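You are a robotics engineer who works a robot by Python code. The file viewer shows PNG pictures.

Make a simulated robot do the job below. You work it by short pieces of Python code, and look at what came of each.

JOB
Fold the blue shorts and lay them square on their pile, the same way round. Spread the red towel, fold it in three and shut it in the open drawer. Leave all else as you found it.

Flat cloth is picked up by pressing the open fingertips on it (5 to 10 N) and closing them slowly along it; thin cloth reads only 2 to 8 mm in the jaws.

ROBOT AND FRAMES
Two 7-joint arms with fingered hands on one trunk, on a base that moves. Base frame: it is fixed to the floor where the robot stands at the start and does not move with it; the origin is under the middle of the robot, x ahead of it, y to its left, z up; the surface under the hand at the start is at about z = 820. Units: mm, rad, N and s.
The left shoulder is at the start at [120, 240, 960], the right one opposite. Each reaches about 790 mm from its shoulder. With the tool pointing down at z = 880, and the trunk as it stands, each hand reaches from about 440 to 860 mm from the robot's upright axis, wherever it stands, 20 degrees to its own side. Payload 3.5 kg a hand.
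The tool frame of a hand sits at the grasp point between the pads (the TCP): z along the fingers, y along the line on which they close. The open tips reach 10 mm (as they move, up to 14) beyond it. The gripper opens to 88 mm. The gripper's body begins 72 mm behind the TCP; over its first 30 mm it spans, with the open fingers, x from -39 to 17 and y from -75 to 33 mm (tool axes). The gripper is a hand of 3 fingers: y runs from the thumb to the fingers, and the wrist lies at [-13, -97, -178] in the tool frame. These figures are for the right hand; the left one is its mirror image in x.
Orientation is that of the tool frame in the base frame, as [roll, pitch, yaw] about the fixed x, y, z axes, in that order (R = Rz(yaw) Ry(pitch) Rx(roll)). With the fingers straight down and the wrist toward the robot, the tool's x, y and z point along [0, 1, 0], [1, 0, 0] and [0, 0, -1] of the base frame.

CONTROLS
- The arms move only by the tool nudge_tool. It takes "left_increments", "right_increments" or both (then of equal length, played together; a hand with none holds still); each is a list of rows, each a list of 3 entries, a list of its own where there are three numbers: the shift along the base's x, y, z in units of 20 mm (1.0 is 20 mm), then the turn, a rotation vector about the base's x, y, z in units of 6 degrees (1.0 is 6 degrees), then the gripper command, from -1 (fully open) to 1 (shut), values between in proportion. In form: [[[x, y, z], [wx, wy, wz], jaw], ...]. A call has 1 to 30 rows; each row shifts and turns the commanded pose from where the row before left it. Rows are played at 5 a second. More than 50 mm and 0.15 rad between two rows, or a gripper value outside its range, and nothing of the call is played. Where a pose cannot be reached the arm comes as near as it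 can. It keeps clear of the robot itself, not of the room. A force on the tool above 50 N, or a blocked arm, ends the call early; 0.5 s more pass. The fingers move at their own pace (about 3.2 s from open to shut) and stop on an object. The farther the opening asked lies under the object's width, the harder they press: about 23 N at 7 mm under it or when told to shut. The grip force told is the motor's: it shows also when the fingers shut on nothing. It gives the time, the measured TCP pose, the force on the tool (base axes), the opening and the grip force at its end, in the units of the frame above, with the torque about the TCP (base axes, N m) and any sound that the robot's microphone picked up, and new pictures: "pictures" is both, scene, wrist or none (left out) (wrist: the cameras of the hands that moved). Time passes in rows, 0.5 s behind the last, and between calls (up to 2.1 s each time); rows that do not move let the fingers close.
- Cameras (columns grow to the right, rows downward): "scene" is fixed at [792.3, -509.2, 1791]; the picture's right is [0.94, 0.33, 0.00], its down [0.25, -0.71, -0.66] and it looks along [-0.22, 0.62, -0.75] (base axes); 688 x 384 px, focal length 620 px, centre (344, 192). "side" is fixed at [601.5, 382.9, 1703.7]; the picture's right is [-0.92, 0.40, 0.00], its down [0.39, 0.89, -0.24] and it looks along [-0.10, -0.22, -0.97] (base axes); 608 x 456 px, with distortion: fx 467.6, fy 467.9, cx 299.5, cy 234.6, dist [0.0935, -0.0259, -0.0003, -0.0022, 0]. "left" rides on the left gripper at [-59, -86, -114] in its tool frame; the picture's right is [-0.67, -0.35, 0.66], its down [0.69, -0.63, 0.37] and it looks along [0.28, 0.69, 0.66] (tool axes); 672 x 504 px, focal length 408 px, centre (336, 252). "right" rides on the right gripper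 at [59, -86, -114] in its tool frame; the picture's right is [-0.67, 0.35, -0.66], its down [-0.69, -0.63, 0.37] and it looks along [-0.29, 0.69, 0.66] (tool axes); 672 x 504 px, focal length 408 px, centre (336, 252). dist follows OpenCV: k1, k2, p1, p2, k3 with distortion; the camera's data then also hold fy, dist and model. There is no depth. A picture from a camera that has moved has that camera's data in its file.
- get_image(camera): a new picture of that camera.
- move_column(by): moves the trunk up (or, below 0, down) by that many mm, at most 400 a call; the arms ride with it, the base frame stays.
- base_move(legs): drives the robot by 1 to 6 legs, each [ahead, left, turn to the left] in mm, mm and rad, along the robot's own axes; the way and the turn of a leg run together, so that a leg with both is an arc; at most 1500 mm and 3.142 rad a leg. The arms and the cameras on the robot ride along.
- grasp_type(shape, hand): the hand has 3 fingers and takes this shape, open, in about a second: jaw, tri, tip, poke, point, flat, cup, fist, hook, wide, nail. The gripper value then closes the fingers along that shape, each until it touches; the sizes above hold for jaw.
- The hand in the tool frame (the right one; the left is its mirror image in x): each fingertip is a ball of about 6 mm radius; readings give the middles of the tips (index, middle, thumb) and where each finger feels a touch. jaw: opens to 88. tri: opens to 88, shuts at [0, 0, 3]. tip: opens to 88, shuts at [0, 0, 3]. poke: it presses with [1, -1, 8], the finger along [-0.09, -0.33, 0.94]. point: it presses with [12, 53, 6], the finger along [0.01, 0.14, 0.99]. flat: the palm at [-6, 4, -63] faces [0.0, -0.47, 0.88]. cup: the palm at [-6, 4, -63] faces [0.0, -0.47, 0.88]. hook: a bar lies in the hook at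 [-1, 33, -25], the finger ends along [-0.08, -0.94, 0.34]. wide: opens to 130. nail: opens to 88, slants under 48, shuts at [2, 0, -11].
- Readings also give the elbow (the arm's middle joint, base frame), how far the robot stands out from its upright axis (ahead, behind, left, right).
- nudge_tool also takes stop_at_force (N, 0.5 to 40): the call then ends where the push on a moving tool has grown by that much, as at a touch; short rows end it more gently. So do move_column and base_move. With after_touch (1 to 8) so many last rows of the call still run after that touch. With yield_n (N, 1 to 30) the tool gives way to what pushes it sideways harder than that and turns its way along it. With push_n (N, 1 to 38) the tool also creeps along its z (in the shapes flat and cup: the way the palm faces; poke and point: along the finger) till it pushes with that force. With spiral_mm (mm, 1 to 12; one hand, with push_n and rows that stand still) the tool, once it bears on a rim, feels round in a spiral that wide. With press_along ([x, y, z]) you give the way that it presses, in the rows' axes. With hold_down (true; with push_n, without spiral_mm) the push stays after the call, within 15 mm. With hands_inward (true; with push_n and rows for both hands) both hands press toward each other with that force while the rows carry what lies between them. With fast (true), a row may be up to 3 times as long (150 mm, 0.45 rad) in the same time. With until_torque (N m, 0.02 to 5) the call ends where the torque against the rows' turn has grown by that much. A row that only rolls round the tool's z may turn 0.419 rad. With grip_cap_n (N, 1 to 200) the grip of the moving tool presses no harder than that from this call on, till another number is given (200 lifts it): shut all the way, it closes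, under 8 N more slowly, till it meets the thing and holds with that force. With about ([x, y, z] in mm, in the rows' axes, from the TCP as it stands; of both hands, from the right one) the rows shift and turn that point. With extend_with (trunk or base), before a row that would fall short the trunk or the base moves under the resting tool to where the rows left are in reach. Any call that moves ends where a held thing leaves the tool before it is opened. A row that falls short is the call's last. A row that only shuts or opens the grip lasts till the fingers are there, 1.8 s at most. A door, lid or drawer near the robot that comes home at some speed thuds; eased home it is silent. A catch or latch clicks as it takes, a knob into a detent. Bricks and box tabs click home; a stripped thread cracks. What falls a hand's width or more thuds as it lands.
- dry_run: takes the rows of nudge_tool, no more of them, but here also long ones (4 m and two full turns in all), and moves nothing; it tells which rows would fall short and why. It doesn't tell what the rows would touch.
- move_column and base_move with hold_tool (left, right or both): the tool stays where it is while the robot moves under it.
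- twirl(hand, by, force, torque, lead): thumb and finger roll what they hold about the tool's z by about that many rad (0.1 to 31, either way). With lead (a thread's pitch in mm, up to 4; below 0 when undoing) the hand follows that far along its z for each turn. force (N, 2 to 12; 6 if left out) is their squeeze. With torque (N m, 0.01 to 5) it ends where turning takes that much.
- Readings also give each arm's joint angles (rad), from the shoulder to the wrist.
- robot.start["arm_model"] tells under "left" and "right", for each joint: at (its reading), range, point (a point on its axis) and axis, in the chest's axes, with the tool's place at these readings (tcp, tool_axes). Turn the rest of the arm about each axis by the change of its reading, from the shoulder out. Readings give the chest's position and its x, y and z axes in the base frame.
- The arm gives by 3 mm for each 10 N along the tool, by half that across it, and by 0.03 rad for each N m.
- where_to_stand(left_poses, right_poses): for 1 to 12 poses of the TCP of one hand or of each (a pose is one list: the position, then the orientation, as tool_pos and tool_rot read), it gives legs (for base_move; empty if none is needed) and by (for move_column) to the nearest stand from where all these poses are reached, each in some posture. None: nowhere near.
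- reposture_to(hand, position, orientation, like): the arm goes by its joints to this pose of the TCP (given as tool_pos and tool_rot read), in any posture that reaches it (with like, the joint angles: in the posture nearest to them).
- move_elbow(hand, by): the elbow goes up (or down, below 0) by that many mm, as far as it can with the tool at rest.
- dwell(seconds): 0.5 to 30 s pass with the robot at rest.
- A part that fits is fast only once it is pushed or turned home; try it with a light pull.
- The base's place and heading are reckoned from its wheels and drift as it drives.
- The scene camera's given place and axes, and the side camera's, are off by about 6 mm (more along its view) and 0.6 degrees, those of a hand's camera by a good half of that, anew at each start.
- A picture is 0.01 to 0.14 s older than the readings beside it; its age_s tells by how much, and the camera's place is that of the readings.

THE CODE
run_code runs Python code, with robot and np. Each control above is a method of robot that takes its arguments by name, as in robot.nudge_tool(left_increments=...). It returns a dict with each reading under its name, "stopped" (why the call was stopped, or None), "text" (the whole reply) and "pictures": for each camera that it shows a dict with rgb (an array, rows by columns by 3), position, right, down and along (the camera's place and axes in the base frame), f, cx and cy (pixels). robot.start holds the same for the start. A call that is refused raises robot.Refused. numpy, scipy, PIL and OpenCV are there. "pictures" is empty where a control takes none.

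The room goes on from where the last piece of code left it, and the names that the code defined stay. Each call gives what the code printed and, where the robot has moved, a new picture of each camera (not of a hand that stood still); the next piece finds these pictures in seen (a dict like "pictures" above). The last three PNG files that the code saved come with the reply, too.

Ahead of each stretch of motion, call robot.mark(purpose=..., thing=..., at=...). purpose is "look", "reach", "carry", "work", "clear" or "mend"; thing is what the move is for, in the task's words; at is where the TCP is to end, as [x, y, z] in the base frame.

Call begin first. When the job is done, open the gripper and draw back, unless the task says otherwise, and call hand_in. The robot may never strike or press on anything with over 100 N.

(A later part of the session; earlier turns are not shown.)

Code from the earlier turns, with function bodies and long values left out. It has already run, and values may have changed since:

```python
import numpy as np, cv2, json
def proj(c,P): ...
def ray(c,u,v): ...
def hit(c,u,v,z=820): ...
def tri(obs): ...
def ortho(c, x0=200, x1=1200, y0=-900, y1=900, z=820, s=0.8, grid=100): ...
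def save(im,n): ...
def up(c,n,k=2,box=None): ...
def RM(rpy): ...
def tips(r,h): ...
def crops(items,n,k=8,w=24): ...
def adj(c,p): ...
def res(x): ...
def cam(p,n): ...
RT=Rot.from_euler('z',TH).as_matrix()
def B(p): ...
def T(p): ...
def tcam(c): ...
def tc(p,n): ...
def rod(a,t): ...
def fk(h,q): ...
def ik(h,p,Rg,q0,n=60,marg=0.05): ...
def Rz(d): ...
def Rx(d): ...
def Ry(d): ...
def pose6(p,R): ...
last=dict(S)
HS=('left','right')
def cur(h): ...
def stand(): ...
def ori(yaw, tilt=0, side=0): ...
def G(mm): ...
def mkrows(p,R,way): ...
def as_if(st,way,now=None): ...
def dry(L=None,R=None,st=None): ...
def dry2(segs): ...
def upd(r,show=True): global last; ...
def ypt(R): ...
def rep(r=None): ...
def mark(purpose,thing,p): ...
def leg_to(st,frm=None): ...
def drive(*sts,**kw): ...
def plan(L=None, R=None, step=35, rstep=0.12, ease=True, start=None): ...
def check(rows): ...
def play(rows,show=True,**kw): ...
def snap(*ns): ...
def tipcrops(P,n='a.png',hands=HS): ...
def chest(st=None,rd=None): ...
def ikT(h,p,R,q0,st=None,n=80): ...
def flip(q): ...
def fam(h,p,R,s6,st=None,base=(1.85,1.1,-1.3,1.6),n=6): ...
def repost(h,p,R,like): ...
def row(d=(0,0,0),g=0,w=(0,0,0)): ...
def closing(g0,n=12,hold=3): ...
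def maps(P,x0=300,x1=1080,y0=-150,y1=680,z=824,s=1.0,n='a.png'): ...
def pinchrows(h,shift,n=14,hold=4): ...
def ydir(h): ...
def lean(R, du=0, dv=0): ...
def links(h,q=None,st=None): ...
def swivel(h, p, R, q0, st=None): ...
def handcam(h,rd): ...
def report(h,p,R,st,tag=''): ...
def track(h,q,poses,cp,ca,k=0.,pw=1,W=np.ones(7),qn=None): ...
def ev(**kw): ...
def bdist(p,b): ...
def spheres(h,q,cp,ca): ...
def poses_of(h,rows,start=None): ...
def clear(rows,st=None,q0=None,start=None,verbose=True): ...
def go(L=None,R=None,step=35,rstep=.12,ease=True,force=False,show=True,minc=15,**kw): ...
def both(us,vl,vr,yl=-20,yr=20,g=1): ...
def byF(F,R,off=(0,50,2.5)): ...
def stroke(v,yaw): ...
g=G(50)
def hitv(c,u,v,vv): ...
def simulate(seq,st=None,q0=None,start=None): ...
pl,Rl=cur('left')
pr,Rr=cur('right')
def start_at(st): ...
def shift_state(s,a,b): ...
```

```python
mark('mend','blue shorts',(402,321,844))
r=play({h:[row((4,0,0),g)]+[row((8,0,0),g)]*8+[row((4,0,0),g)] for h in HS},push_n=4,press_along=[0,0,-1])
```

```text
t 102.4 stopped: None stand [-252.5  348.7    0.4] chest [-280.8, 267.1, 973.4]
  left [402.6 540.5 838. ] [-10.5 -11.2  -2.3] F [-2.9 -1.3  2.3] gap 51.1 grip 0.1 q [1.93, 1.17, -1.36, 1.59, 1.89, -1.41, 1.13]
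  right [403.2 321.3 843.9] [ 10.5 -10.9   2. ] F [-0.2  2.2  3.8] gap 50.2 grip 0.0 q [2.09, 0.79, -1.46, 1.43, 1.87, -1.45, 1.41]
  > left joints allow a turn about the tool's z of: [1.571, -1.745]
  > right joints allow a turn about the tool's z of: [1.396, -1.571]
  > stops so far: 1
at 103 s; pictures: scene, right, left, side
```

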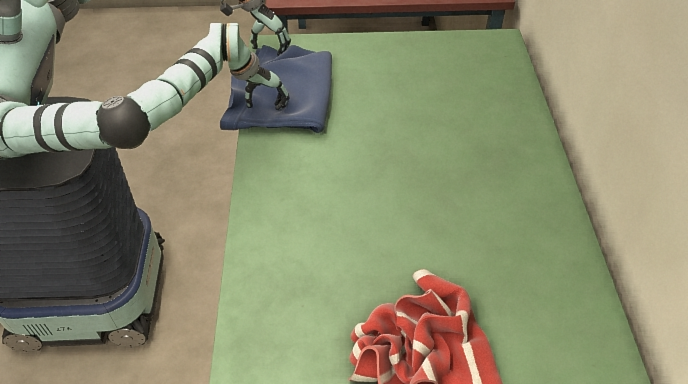

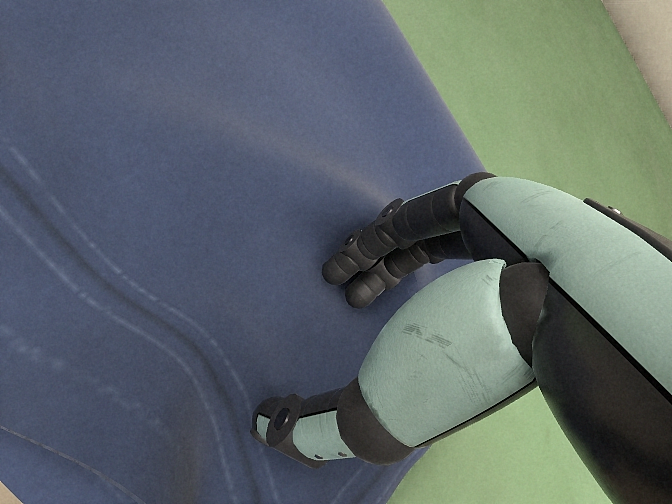

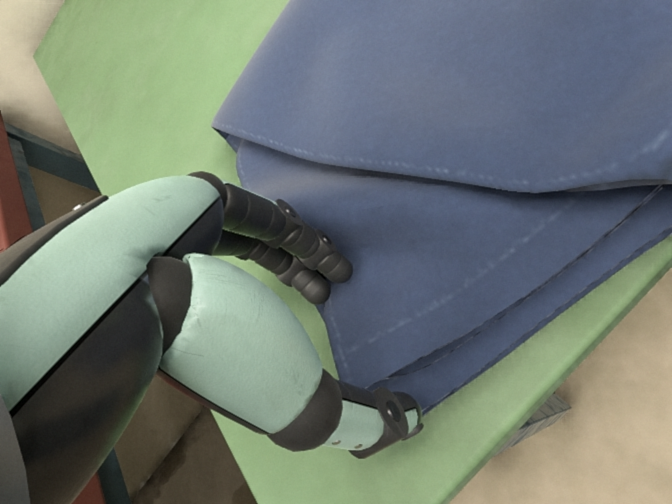

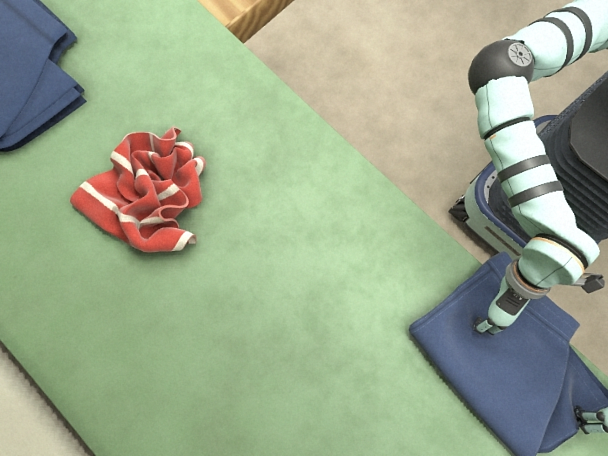

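```python
mark('reach','blue shorts',(320,345,830))
pl,Rl=cur('left');pr,Rr=cur('right')
r=go(L=[(pl+[0,0,25],Rl,g),(pl+[20,-50,62],ori(-11),G(20))],R=[(pr+[0,0,25],Rr,g),(pr+[-40,-5,60],ori(12,12),G(55))])
r=drive((-270,570,-19))
P=snap('scene','side'); maps(P,y0=180,y1=640,s=1.7,x0=250,x1=650,z=834); up(P['scene'],'b.png',9,(205,25,345,145))
```

```text
t 105.1 stopped: None stand [-252.5  348.7    0.4] chest [-279.6, 267.5, 973.2]
  left [423.7 490.2 898.1] [-10.9  -0.3  -0.2] F [-1.5  0.4 -0.6] gap 19.2 grip 0.1 q [2.03, 1.1, -1.33, 1.61, 1.74, -1.41, 1.26]
  right [364.4 316.8 902.1] [12.  12.   0.1] F [ 0.7  1.2 -1.3] gap 54.0 grip 0.1 q [2.17, 1.0, -1.45, 1.94, 1.45, -1.45, 1.8]
  > left joints allow a turn about the tool's z of: [1.745, -1.745]
  > right joints allow a turn about the tool's z of: [1.571, -2.443]
  > stops so far: 1
t 107.1 stopped: None stand [-268.   571.8  -19.1] chest [-369.3, 436.7, 973.2]
  left [414.2 476.  897.9] [-30.3  -0.3  -0.2] F [-0.2 -0.3  0.1] gap 18.3 grip 0.1 q [2.03, 1.1, -1.33, 1.61, 1.74, -1.41, 1.26]
  right [300.5 331.8 901.9] [-7.5 11.9  0. ] F [ 1.5 -1.1 -1.6] gap 54.0 grip 0.1 q [2.17, 1.0, -1.45, 1.94, 1.45, -1.45, 1.8]
  > stops so far: 1
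at 107 s; pictures: scene, right, left, side, a.png, b.png
```

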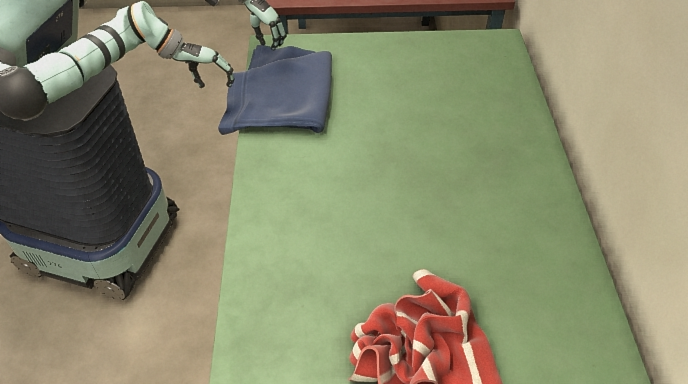

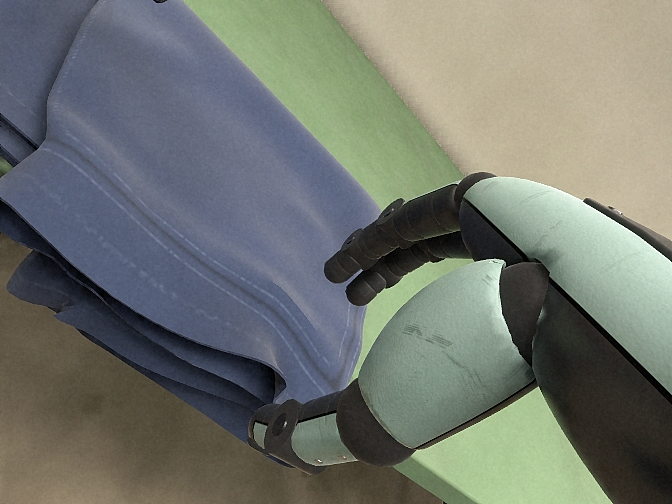

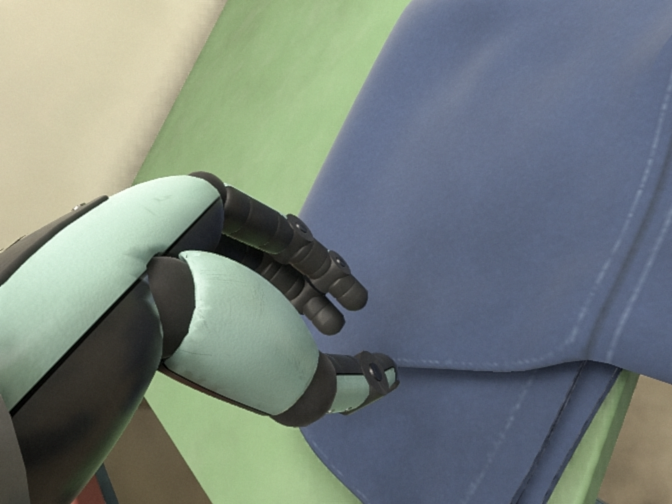

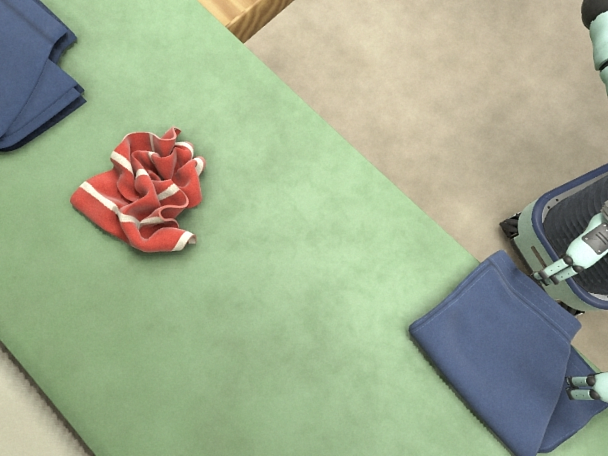

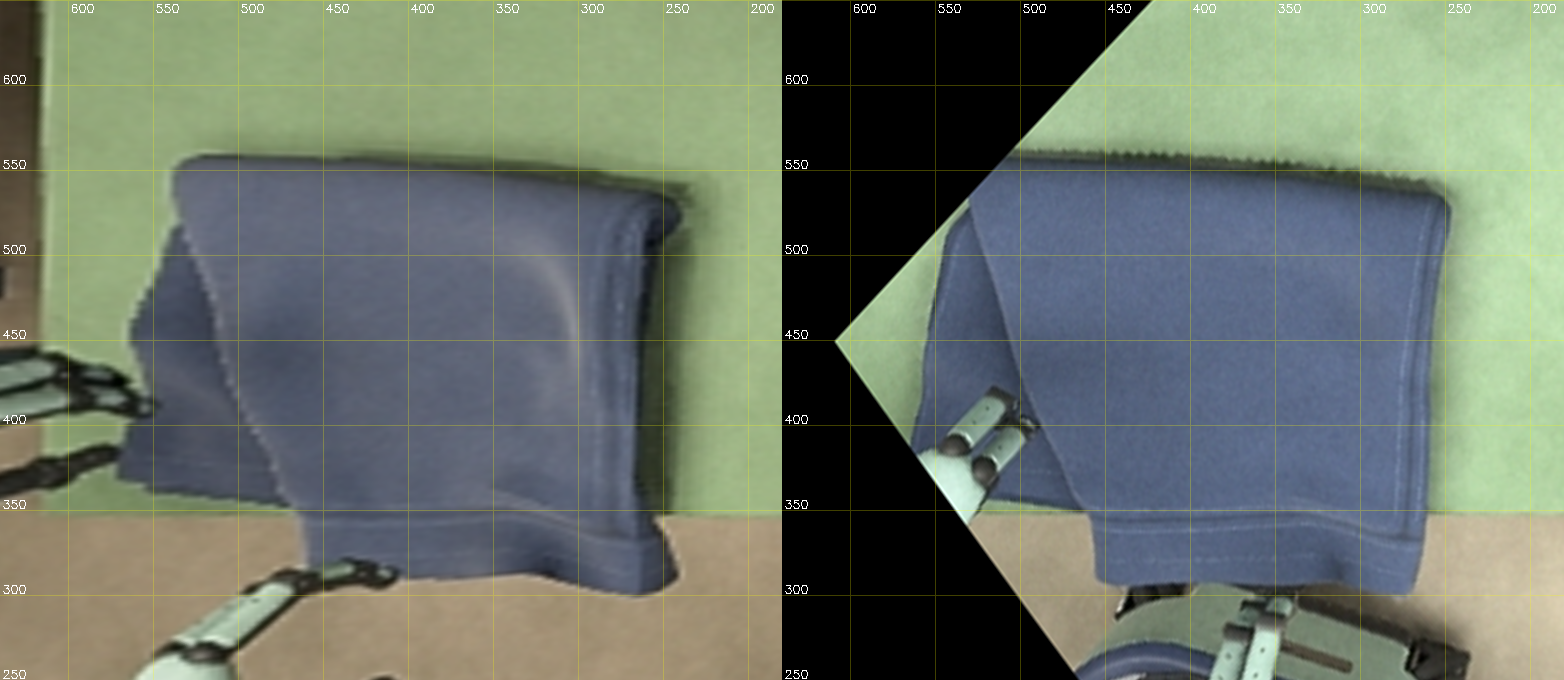

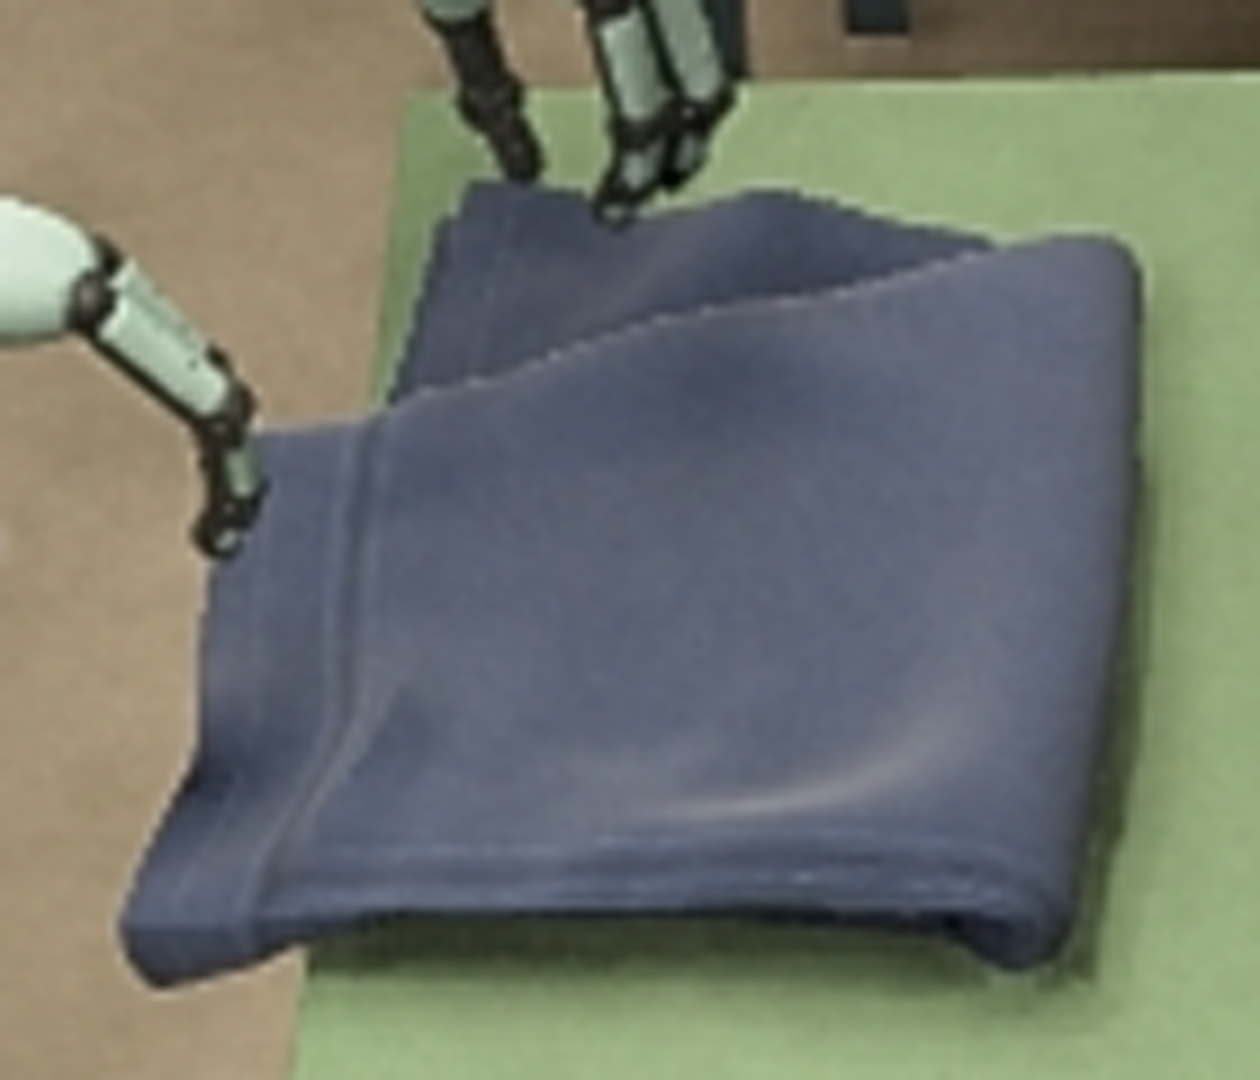

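```python
P=dict(seen); cs,cl,cr,cd=tc(P,'scene'),tc(P,'left'),tc(P,'right'),tc(P,'side')
up(P['right'],'a.png',2.2)
print('edge',[hit(cr,*uv,820).round() for uv in [(412,452),(440,478)]],[hit(cl,*uv,820).round() for uv in [(636,375),(590,503)]])
print('hem',[hit(cl,*uv,823).round() for uv in [(622,370),(540,503)]],[hit(cl,*uv,831).round() for uv in [(588,362),(514,503)]])
for z in (820,800,785): print(z,[hit(cr,*uv,z).round() for uv in [(8,288),(130,372),(245,443)]])
tipcrops(P,'b.png')
```

```text
edge [array([341., 170., 820.]), array([336., 137., 820.])] [array([343., 449., 820.]), array([343., 499., 820.])]
hem [array([347., 449., 823.]), array([357., 508., 823.])] [array([356., 452., 831.]), array([363., 512., 831.])]
820 [array([299., 422., 820.]), array([293., 366., 820.]), array([290., 302., 820.])]
800 [array([310., 424., 800.]), array([304., 362., 800.]), array([300., 290., 800.])]
785 [array([318., 425., 785.]), array([312., 358., 785.]), array([308., 282., 785.])]
at 107 s; pictures: a.png, b.png
```

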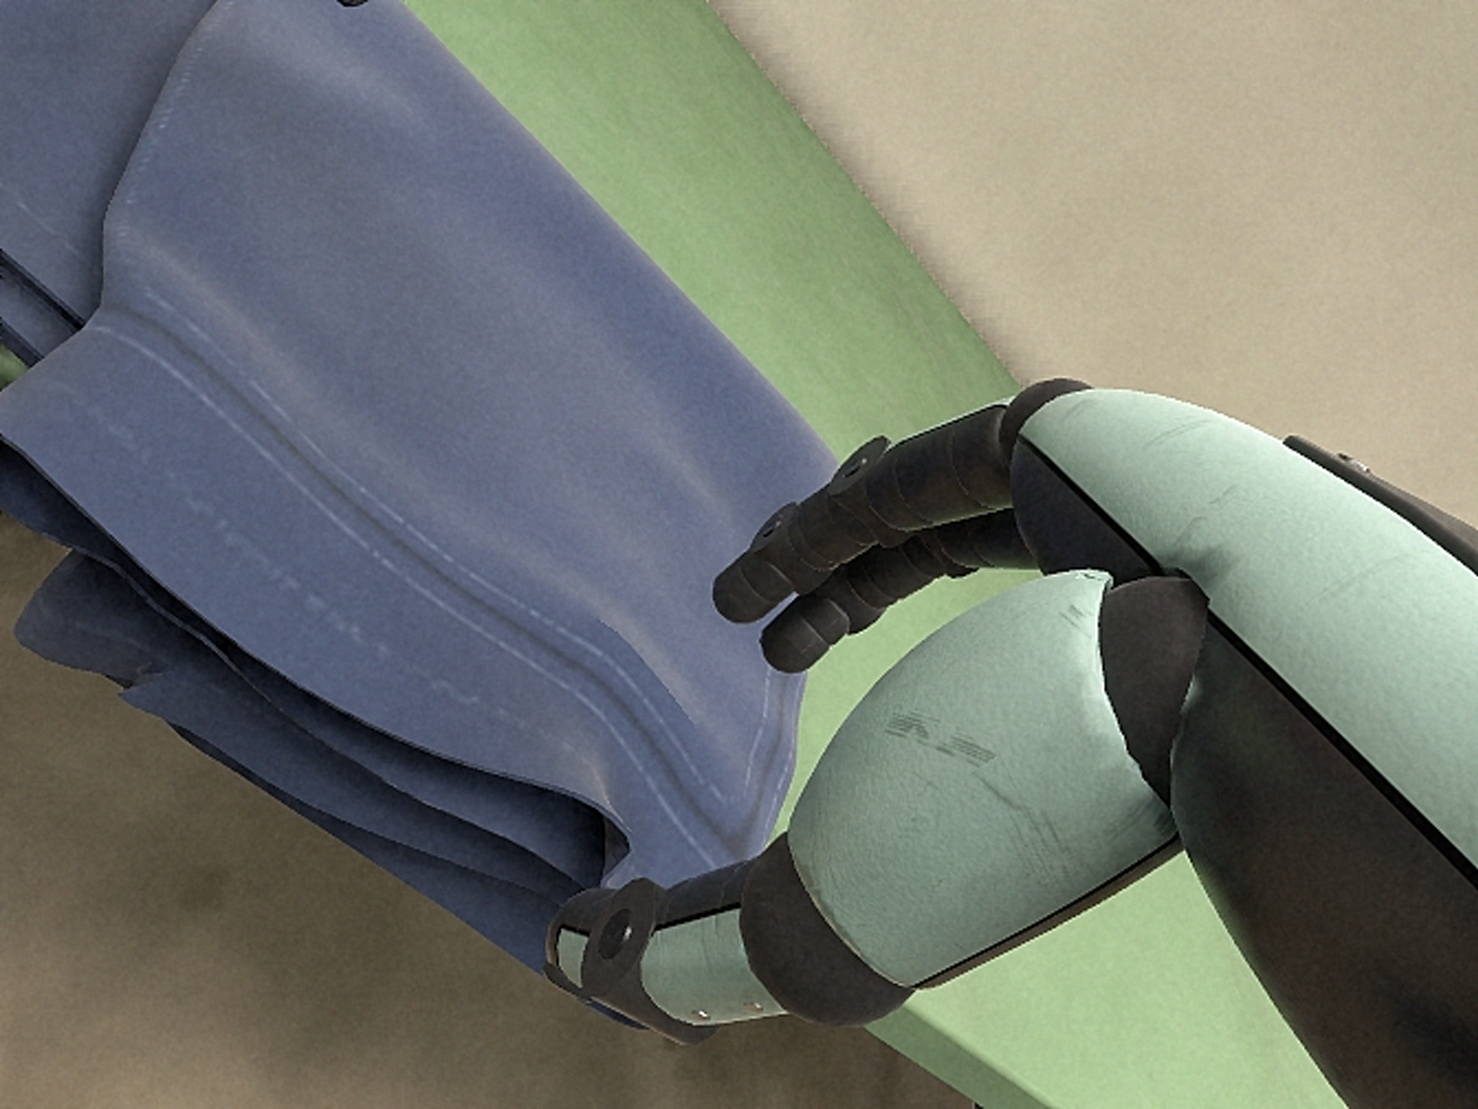

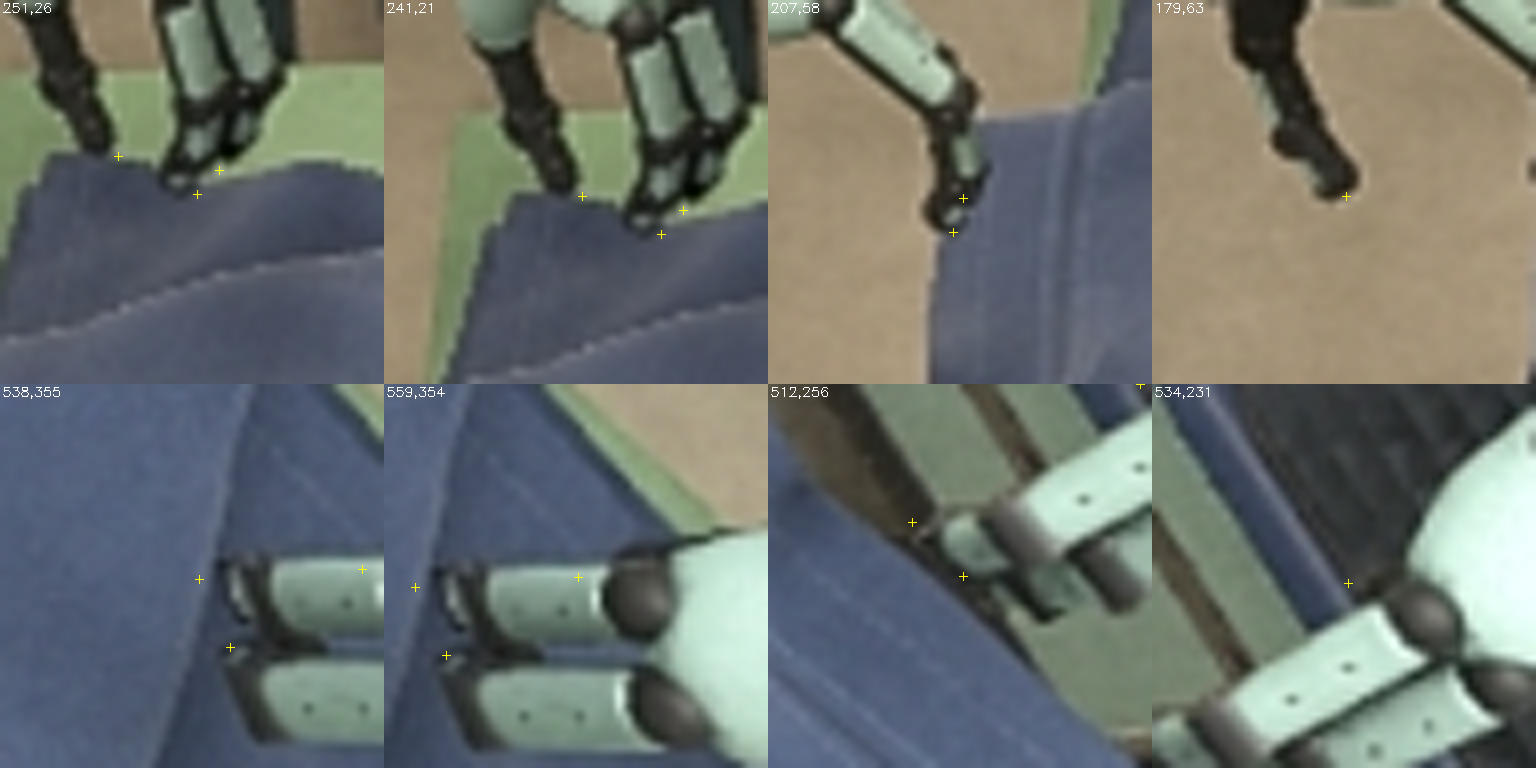

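```python
RRg=ori(-5,62); RLp=ori(-30)
L=[((435,450,895),RLp,G(40)),((450,430,885),RLp,G(55)),((455,425,875),RLp,G(55)),((455,425,868),RLp,G(55)),((455,425,858),RLp,G(55))]
R=[((268,345,865),ori(-6,42),G(78)),((285,349,812),RRg,G(84)),((338,346,817),RRg,G(84)),((342,345,828),RRg,G(70)),((337,345,838),RRg,G(48))]
rows=plan(L,R,step=16,rstep=.1,ease=False); print(check(rows),len(rows['left'])); clear(rows)
r=go(L,R,step=16,rstep=.1,ease=False)
```

```text
(True, 'every row is in reach') 14
  clr left (122, 'cuff', 'table', 13) elbow end [ 248.  740. 1016.] q [1.96, 0.86, -1.31, 1.3, 1.64, -1.34, 1.14] margin 0.94 err 0
  clr right (98, 'cuff', 'table', 12) elbow end [ 29. 108. 951.] q [1.78, 0.82, -1.68, 1.99, 0.08, -1.72, 2.52] margin 0.20 err 0
t 110.4 stopped: None stand [-268.   571.7  -19.1] chest [-369.6, 435.9, 974.2]
  left [454.7 424.5 858.2] [-29.9  -0.    0. ] F [-1.5 -0.7 -0.1] gap 53.9 grip 0.0 q [1.98, 0.87, -1.34, 1.31, 1.65, -1.32, 1.15]
  right [336.3 344.7 838.5] [-5.3 62.2  0.2] F [ 1.6 -1.5 -2.2] gap 56.8 grip 0.0 q [1.82, 0.82, -1.73, 2.0, 0.11, -1.76, 2.58]
  > left joints allow a turn about the tool's z of: [1.222, -1.396]
  > right joints allow a turn about the tool's z of: [1.745, -2.094]
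  > stops so far: 1
at 110 s; pictures: scene, right, left, side
```

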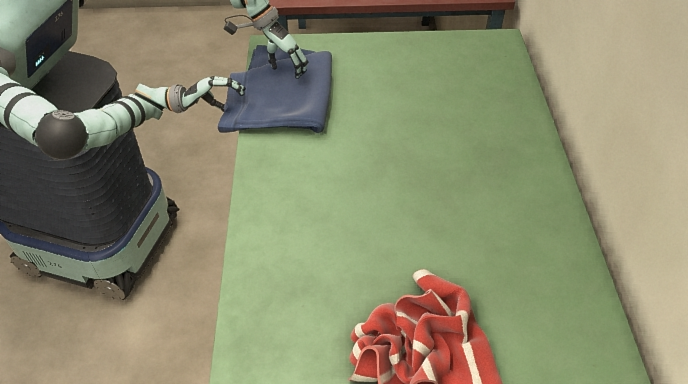

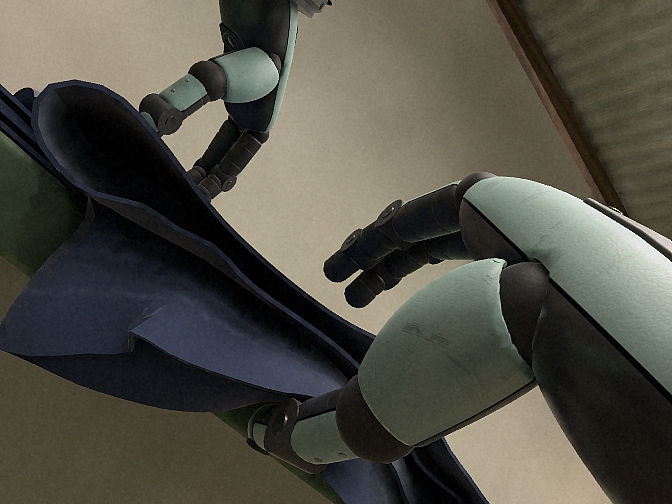

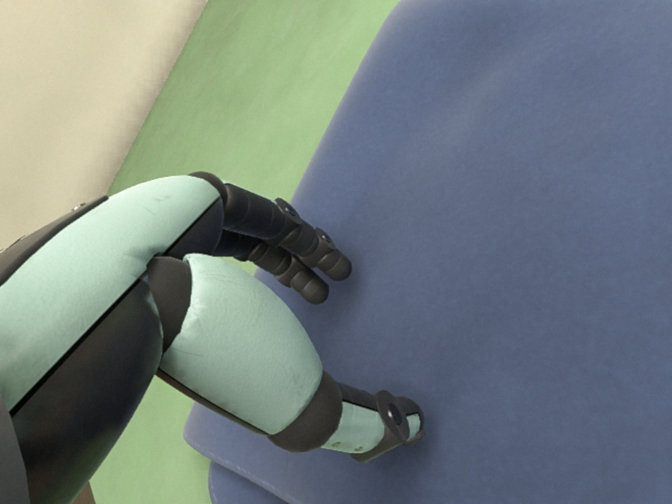

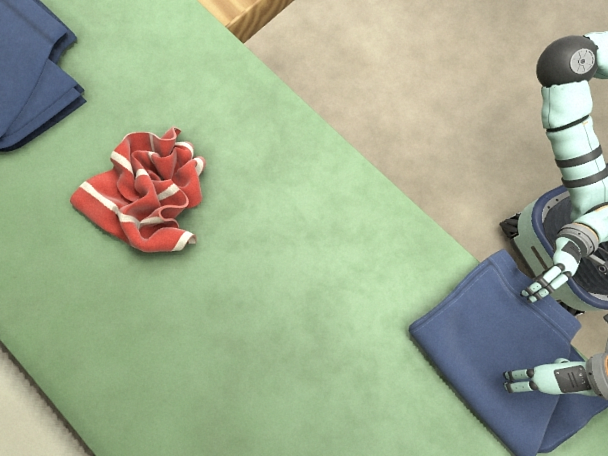

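```python
P=dict(seen); up(P['scene'],'b.png',12,(160,60,270,140))
im=P['right']['rgb'].astype(float)/255; up((np.clip(im**.6*1.15,0,1)*255).astype('uint8'),'a.png',3,(0,200,500,504))
print((tips(last,'right')@RT).round()); cs=tc(P,'scene')
for uv in [(222,106),(213,101),(205,96),(195,95)]: print(hitv(cs,*uv,347).round())
```

```text
[[355. 348. 866.]
 [355. 334. 866.]
 [322. 346. 806.]]
[299. 347. 825.]
[281. 347. 841.]
[265. 347. 856.]
[243. 347. 860.]
at 110 s; pictures: b.png, a.png
```

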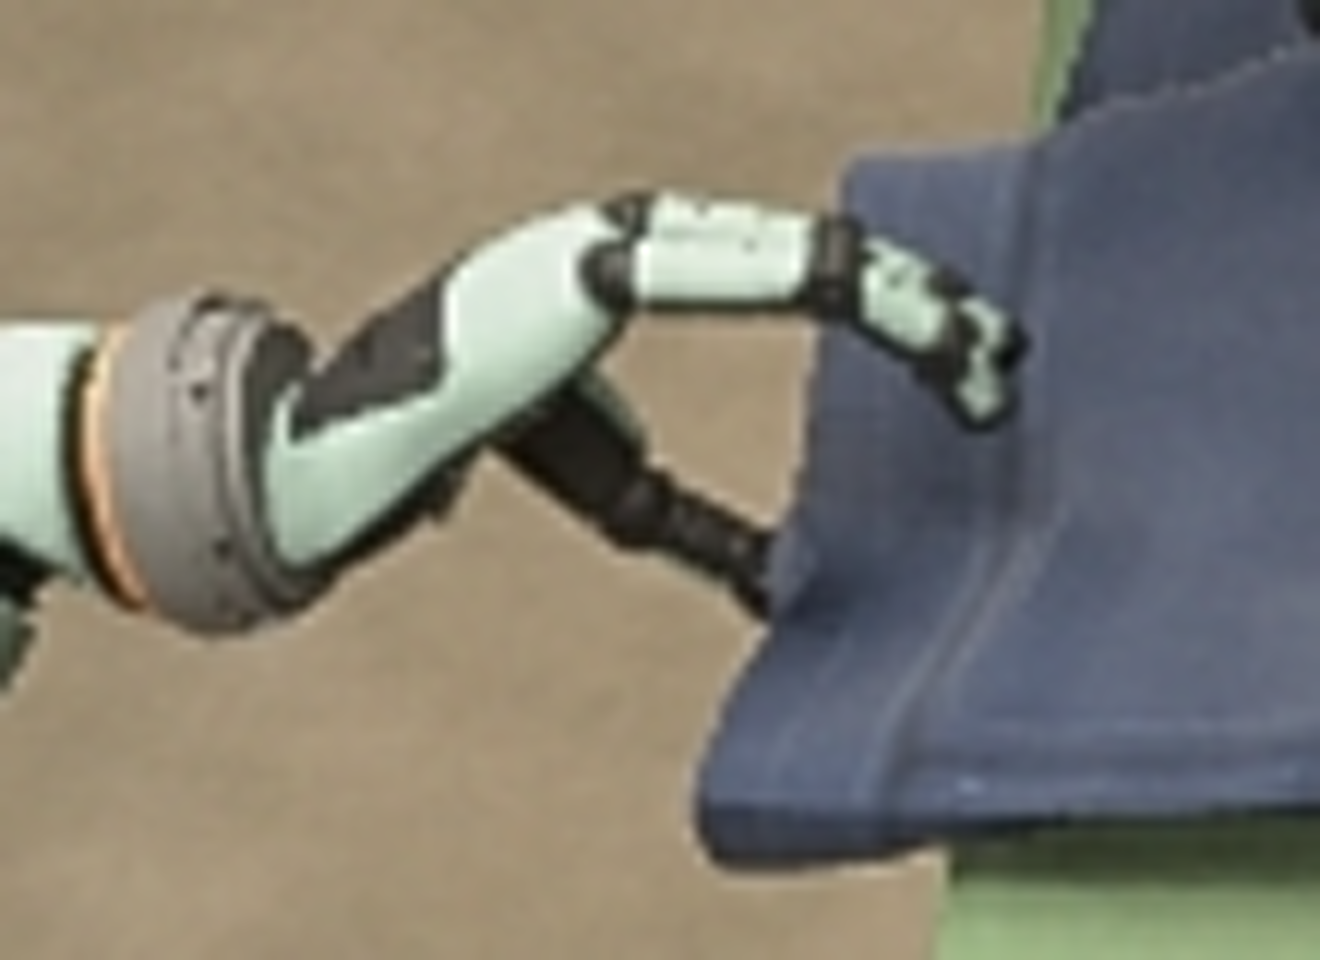

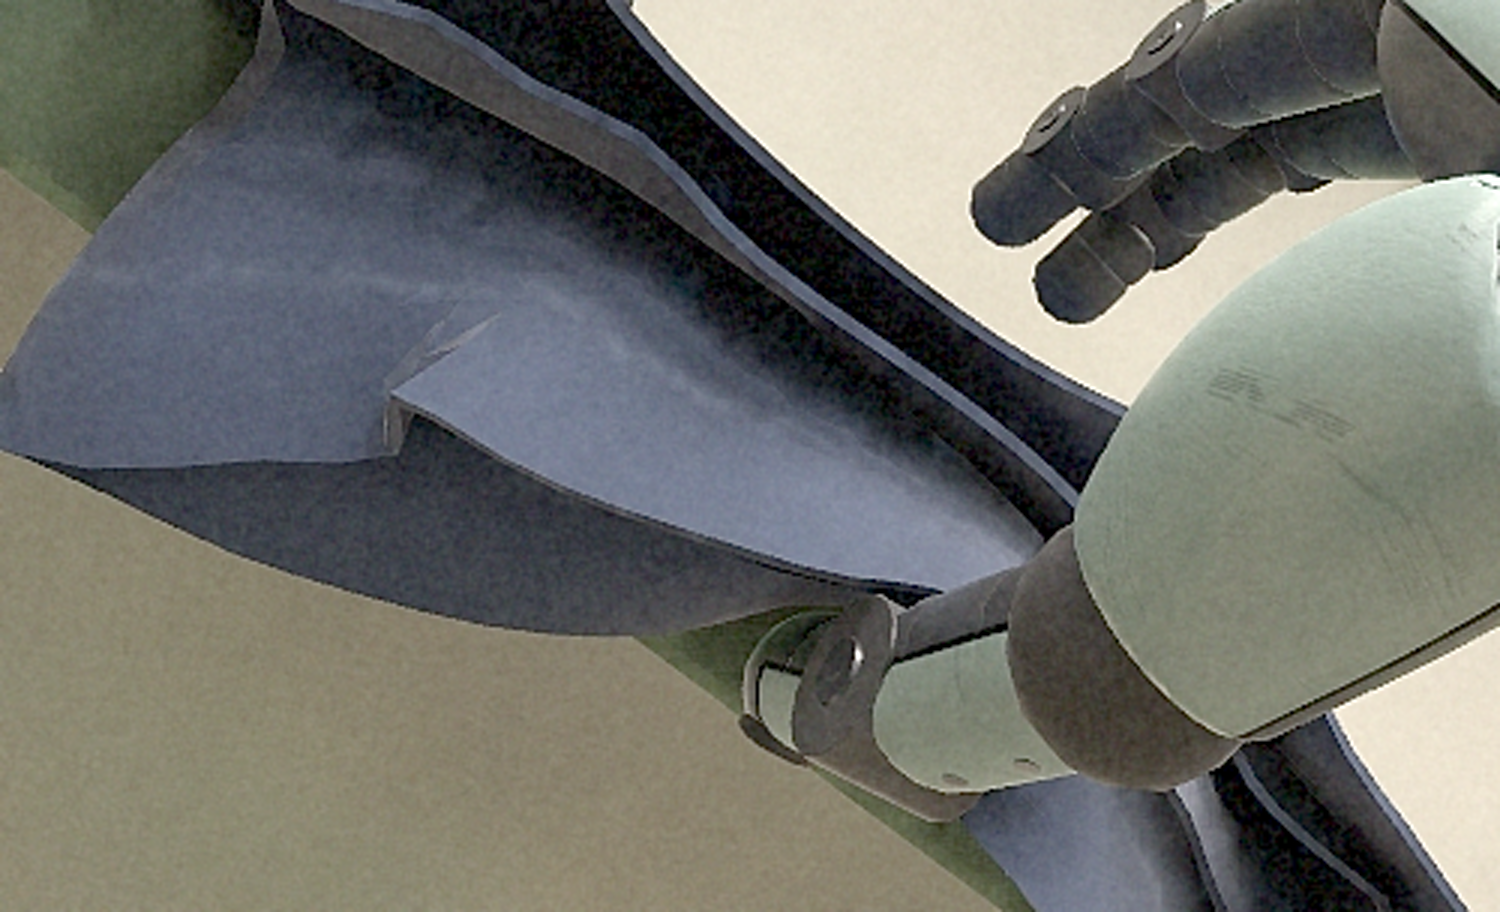

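```python
RRg=ori(-5,70)
tp=np.array([326,346,810.]); pR=tp-RRg@np.array([0,-26,3.])
print(pR)
r=go(L=[((455,425,851),RLp,G(55))],R=[(pR,RRg,G(40))],step=10,rstep=.05,ease=False)
mark('carry','blue shorts',(410,425,843))
r=play({'left':[row(g=G(55))]*5},push_n=5,show=False)
r=play({'left':[row((-5,0,0),G(55))]*9},push_n=5)
```

```text
[332.05033457 345.47066431 835.45806857]
t 111.8 stopped: None stand [-268.   571.7  -19.1] chest [-369.4, 436.0, 974.1]
  left [455.3 425.2 850.9] [-29.8  -0.    0. ] F [ 0.3 -1.5 -1.3] gap 53.9 grip 0.1 q [1.96, 0.87, -1.34, 1.32, 1.63, -1.31, 1.16]
  right [332.8 344.7 835.4] [-4.7 69.6 -0.3] F [ 2.1 -1.9 -0.5] gap 39.2 grip 0.1 q [1.74, 0.78, -1.74, 1.95, -0.04, -1.85, 2.64]
  > left joints allow a turn about the tool's z of: [1.222, -1.396]
  > right joints allow a turn about the tool's z of: [1.745, -2.443]
  > stops so far: 1
t 115.7 stopped: None stand [-268.   571.7  -19.1] chest [-369.9, 436.0, 974.2]
  left [410.7 424.7 836.6] [-29.8   0.3  -0. ] F [ 2.  -0.9  4.2] gap 57.4 grip 5.4 q [1.95, 0.93, -1.36, 1.55, 1.56, -1.34, 1.36]
  right [332.3 345.4 835.1] [-4.7 69.6 -0.3] F [ 1.8 -2.8  0. ] gap 40.1 grip 0.0 q [1.74, 0.78, -1.74, 1.95, -0.04, -1.85, 2.64]
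  > left joints allow a turn about the tool's z of: [1.745, -1.745]
  > stops so far: 1
at 116 s; pictures: scene, right, left, side
```

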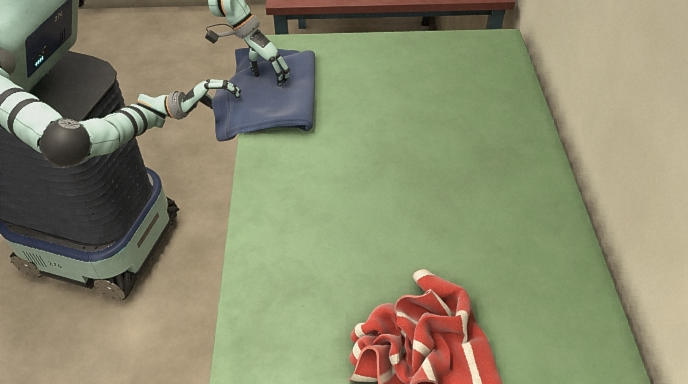

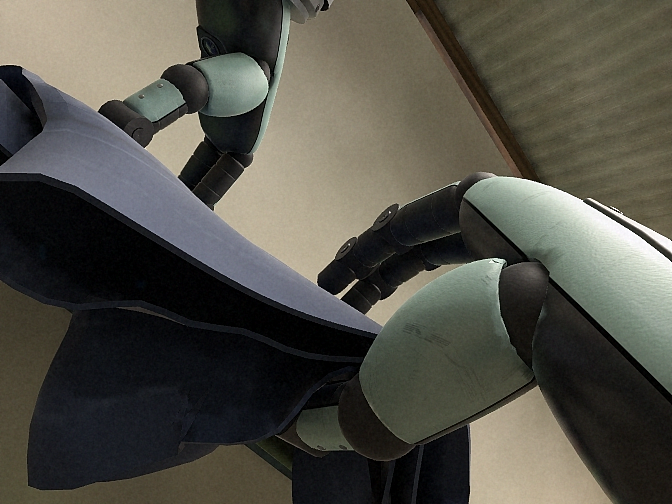

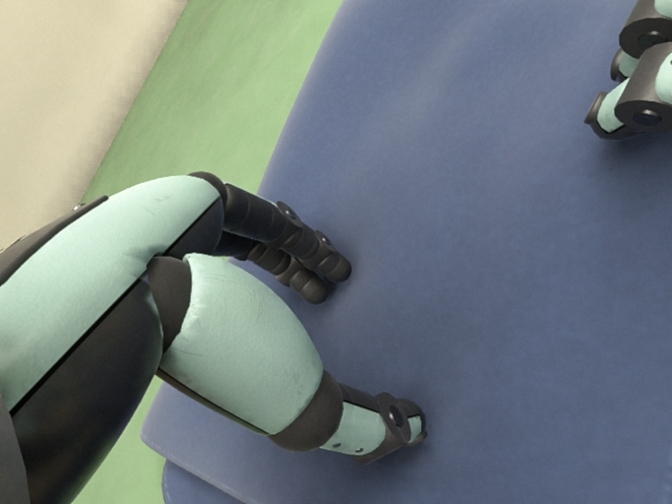

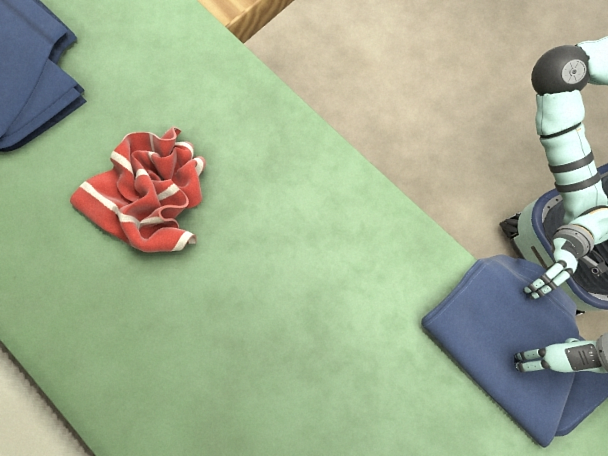

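```python
P=dict(seen); maps(P,y0=180,y1=640,s=1.7,x0=220,x1=600,z=830); up(P['scene'],'b.png',10,(180,30,330,150))
def bright(c,gm=.55): return (np.clip((c['rgb']/255.)**gm*1.2,0,1)*255).astype('uint8')
up(bright(P['right']),'c.png',2.2)
```

```text
at 116 s; pictures: a.png, b.png, c.png
```

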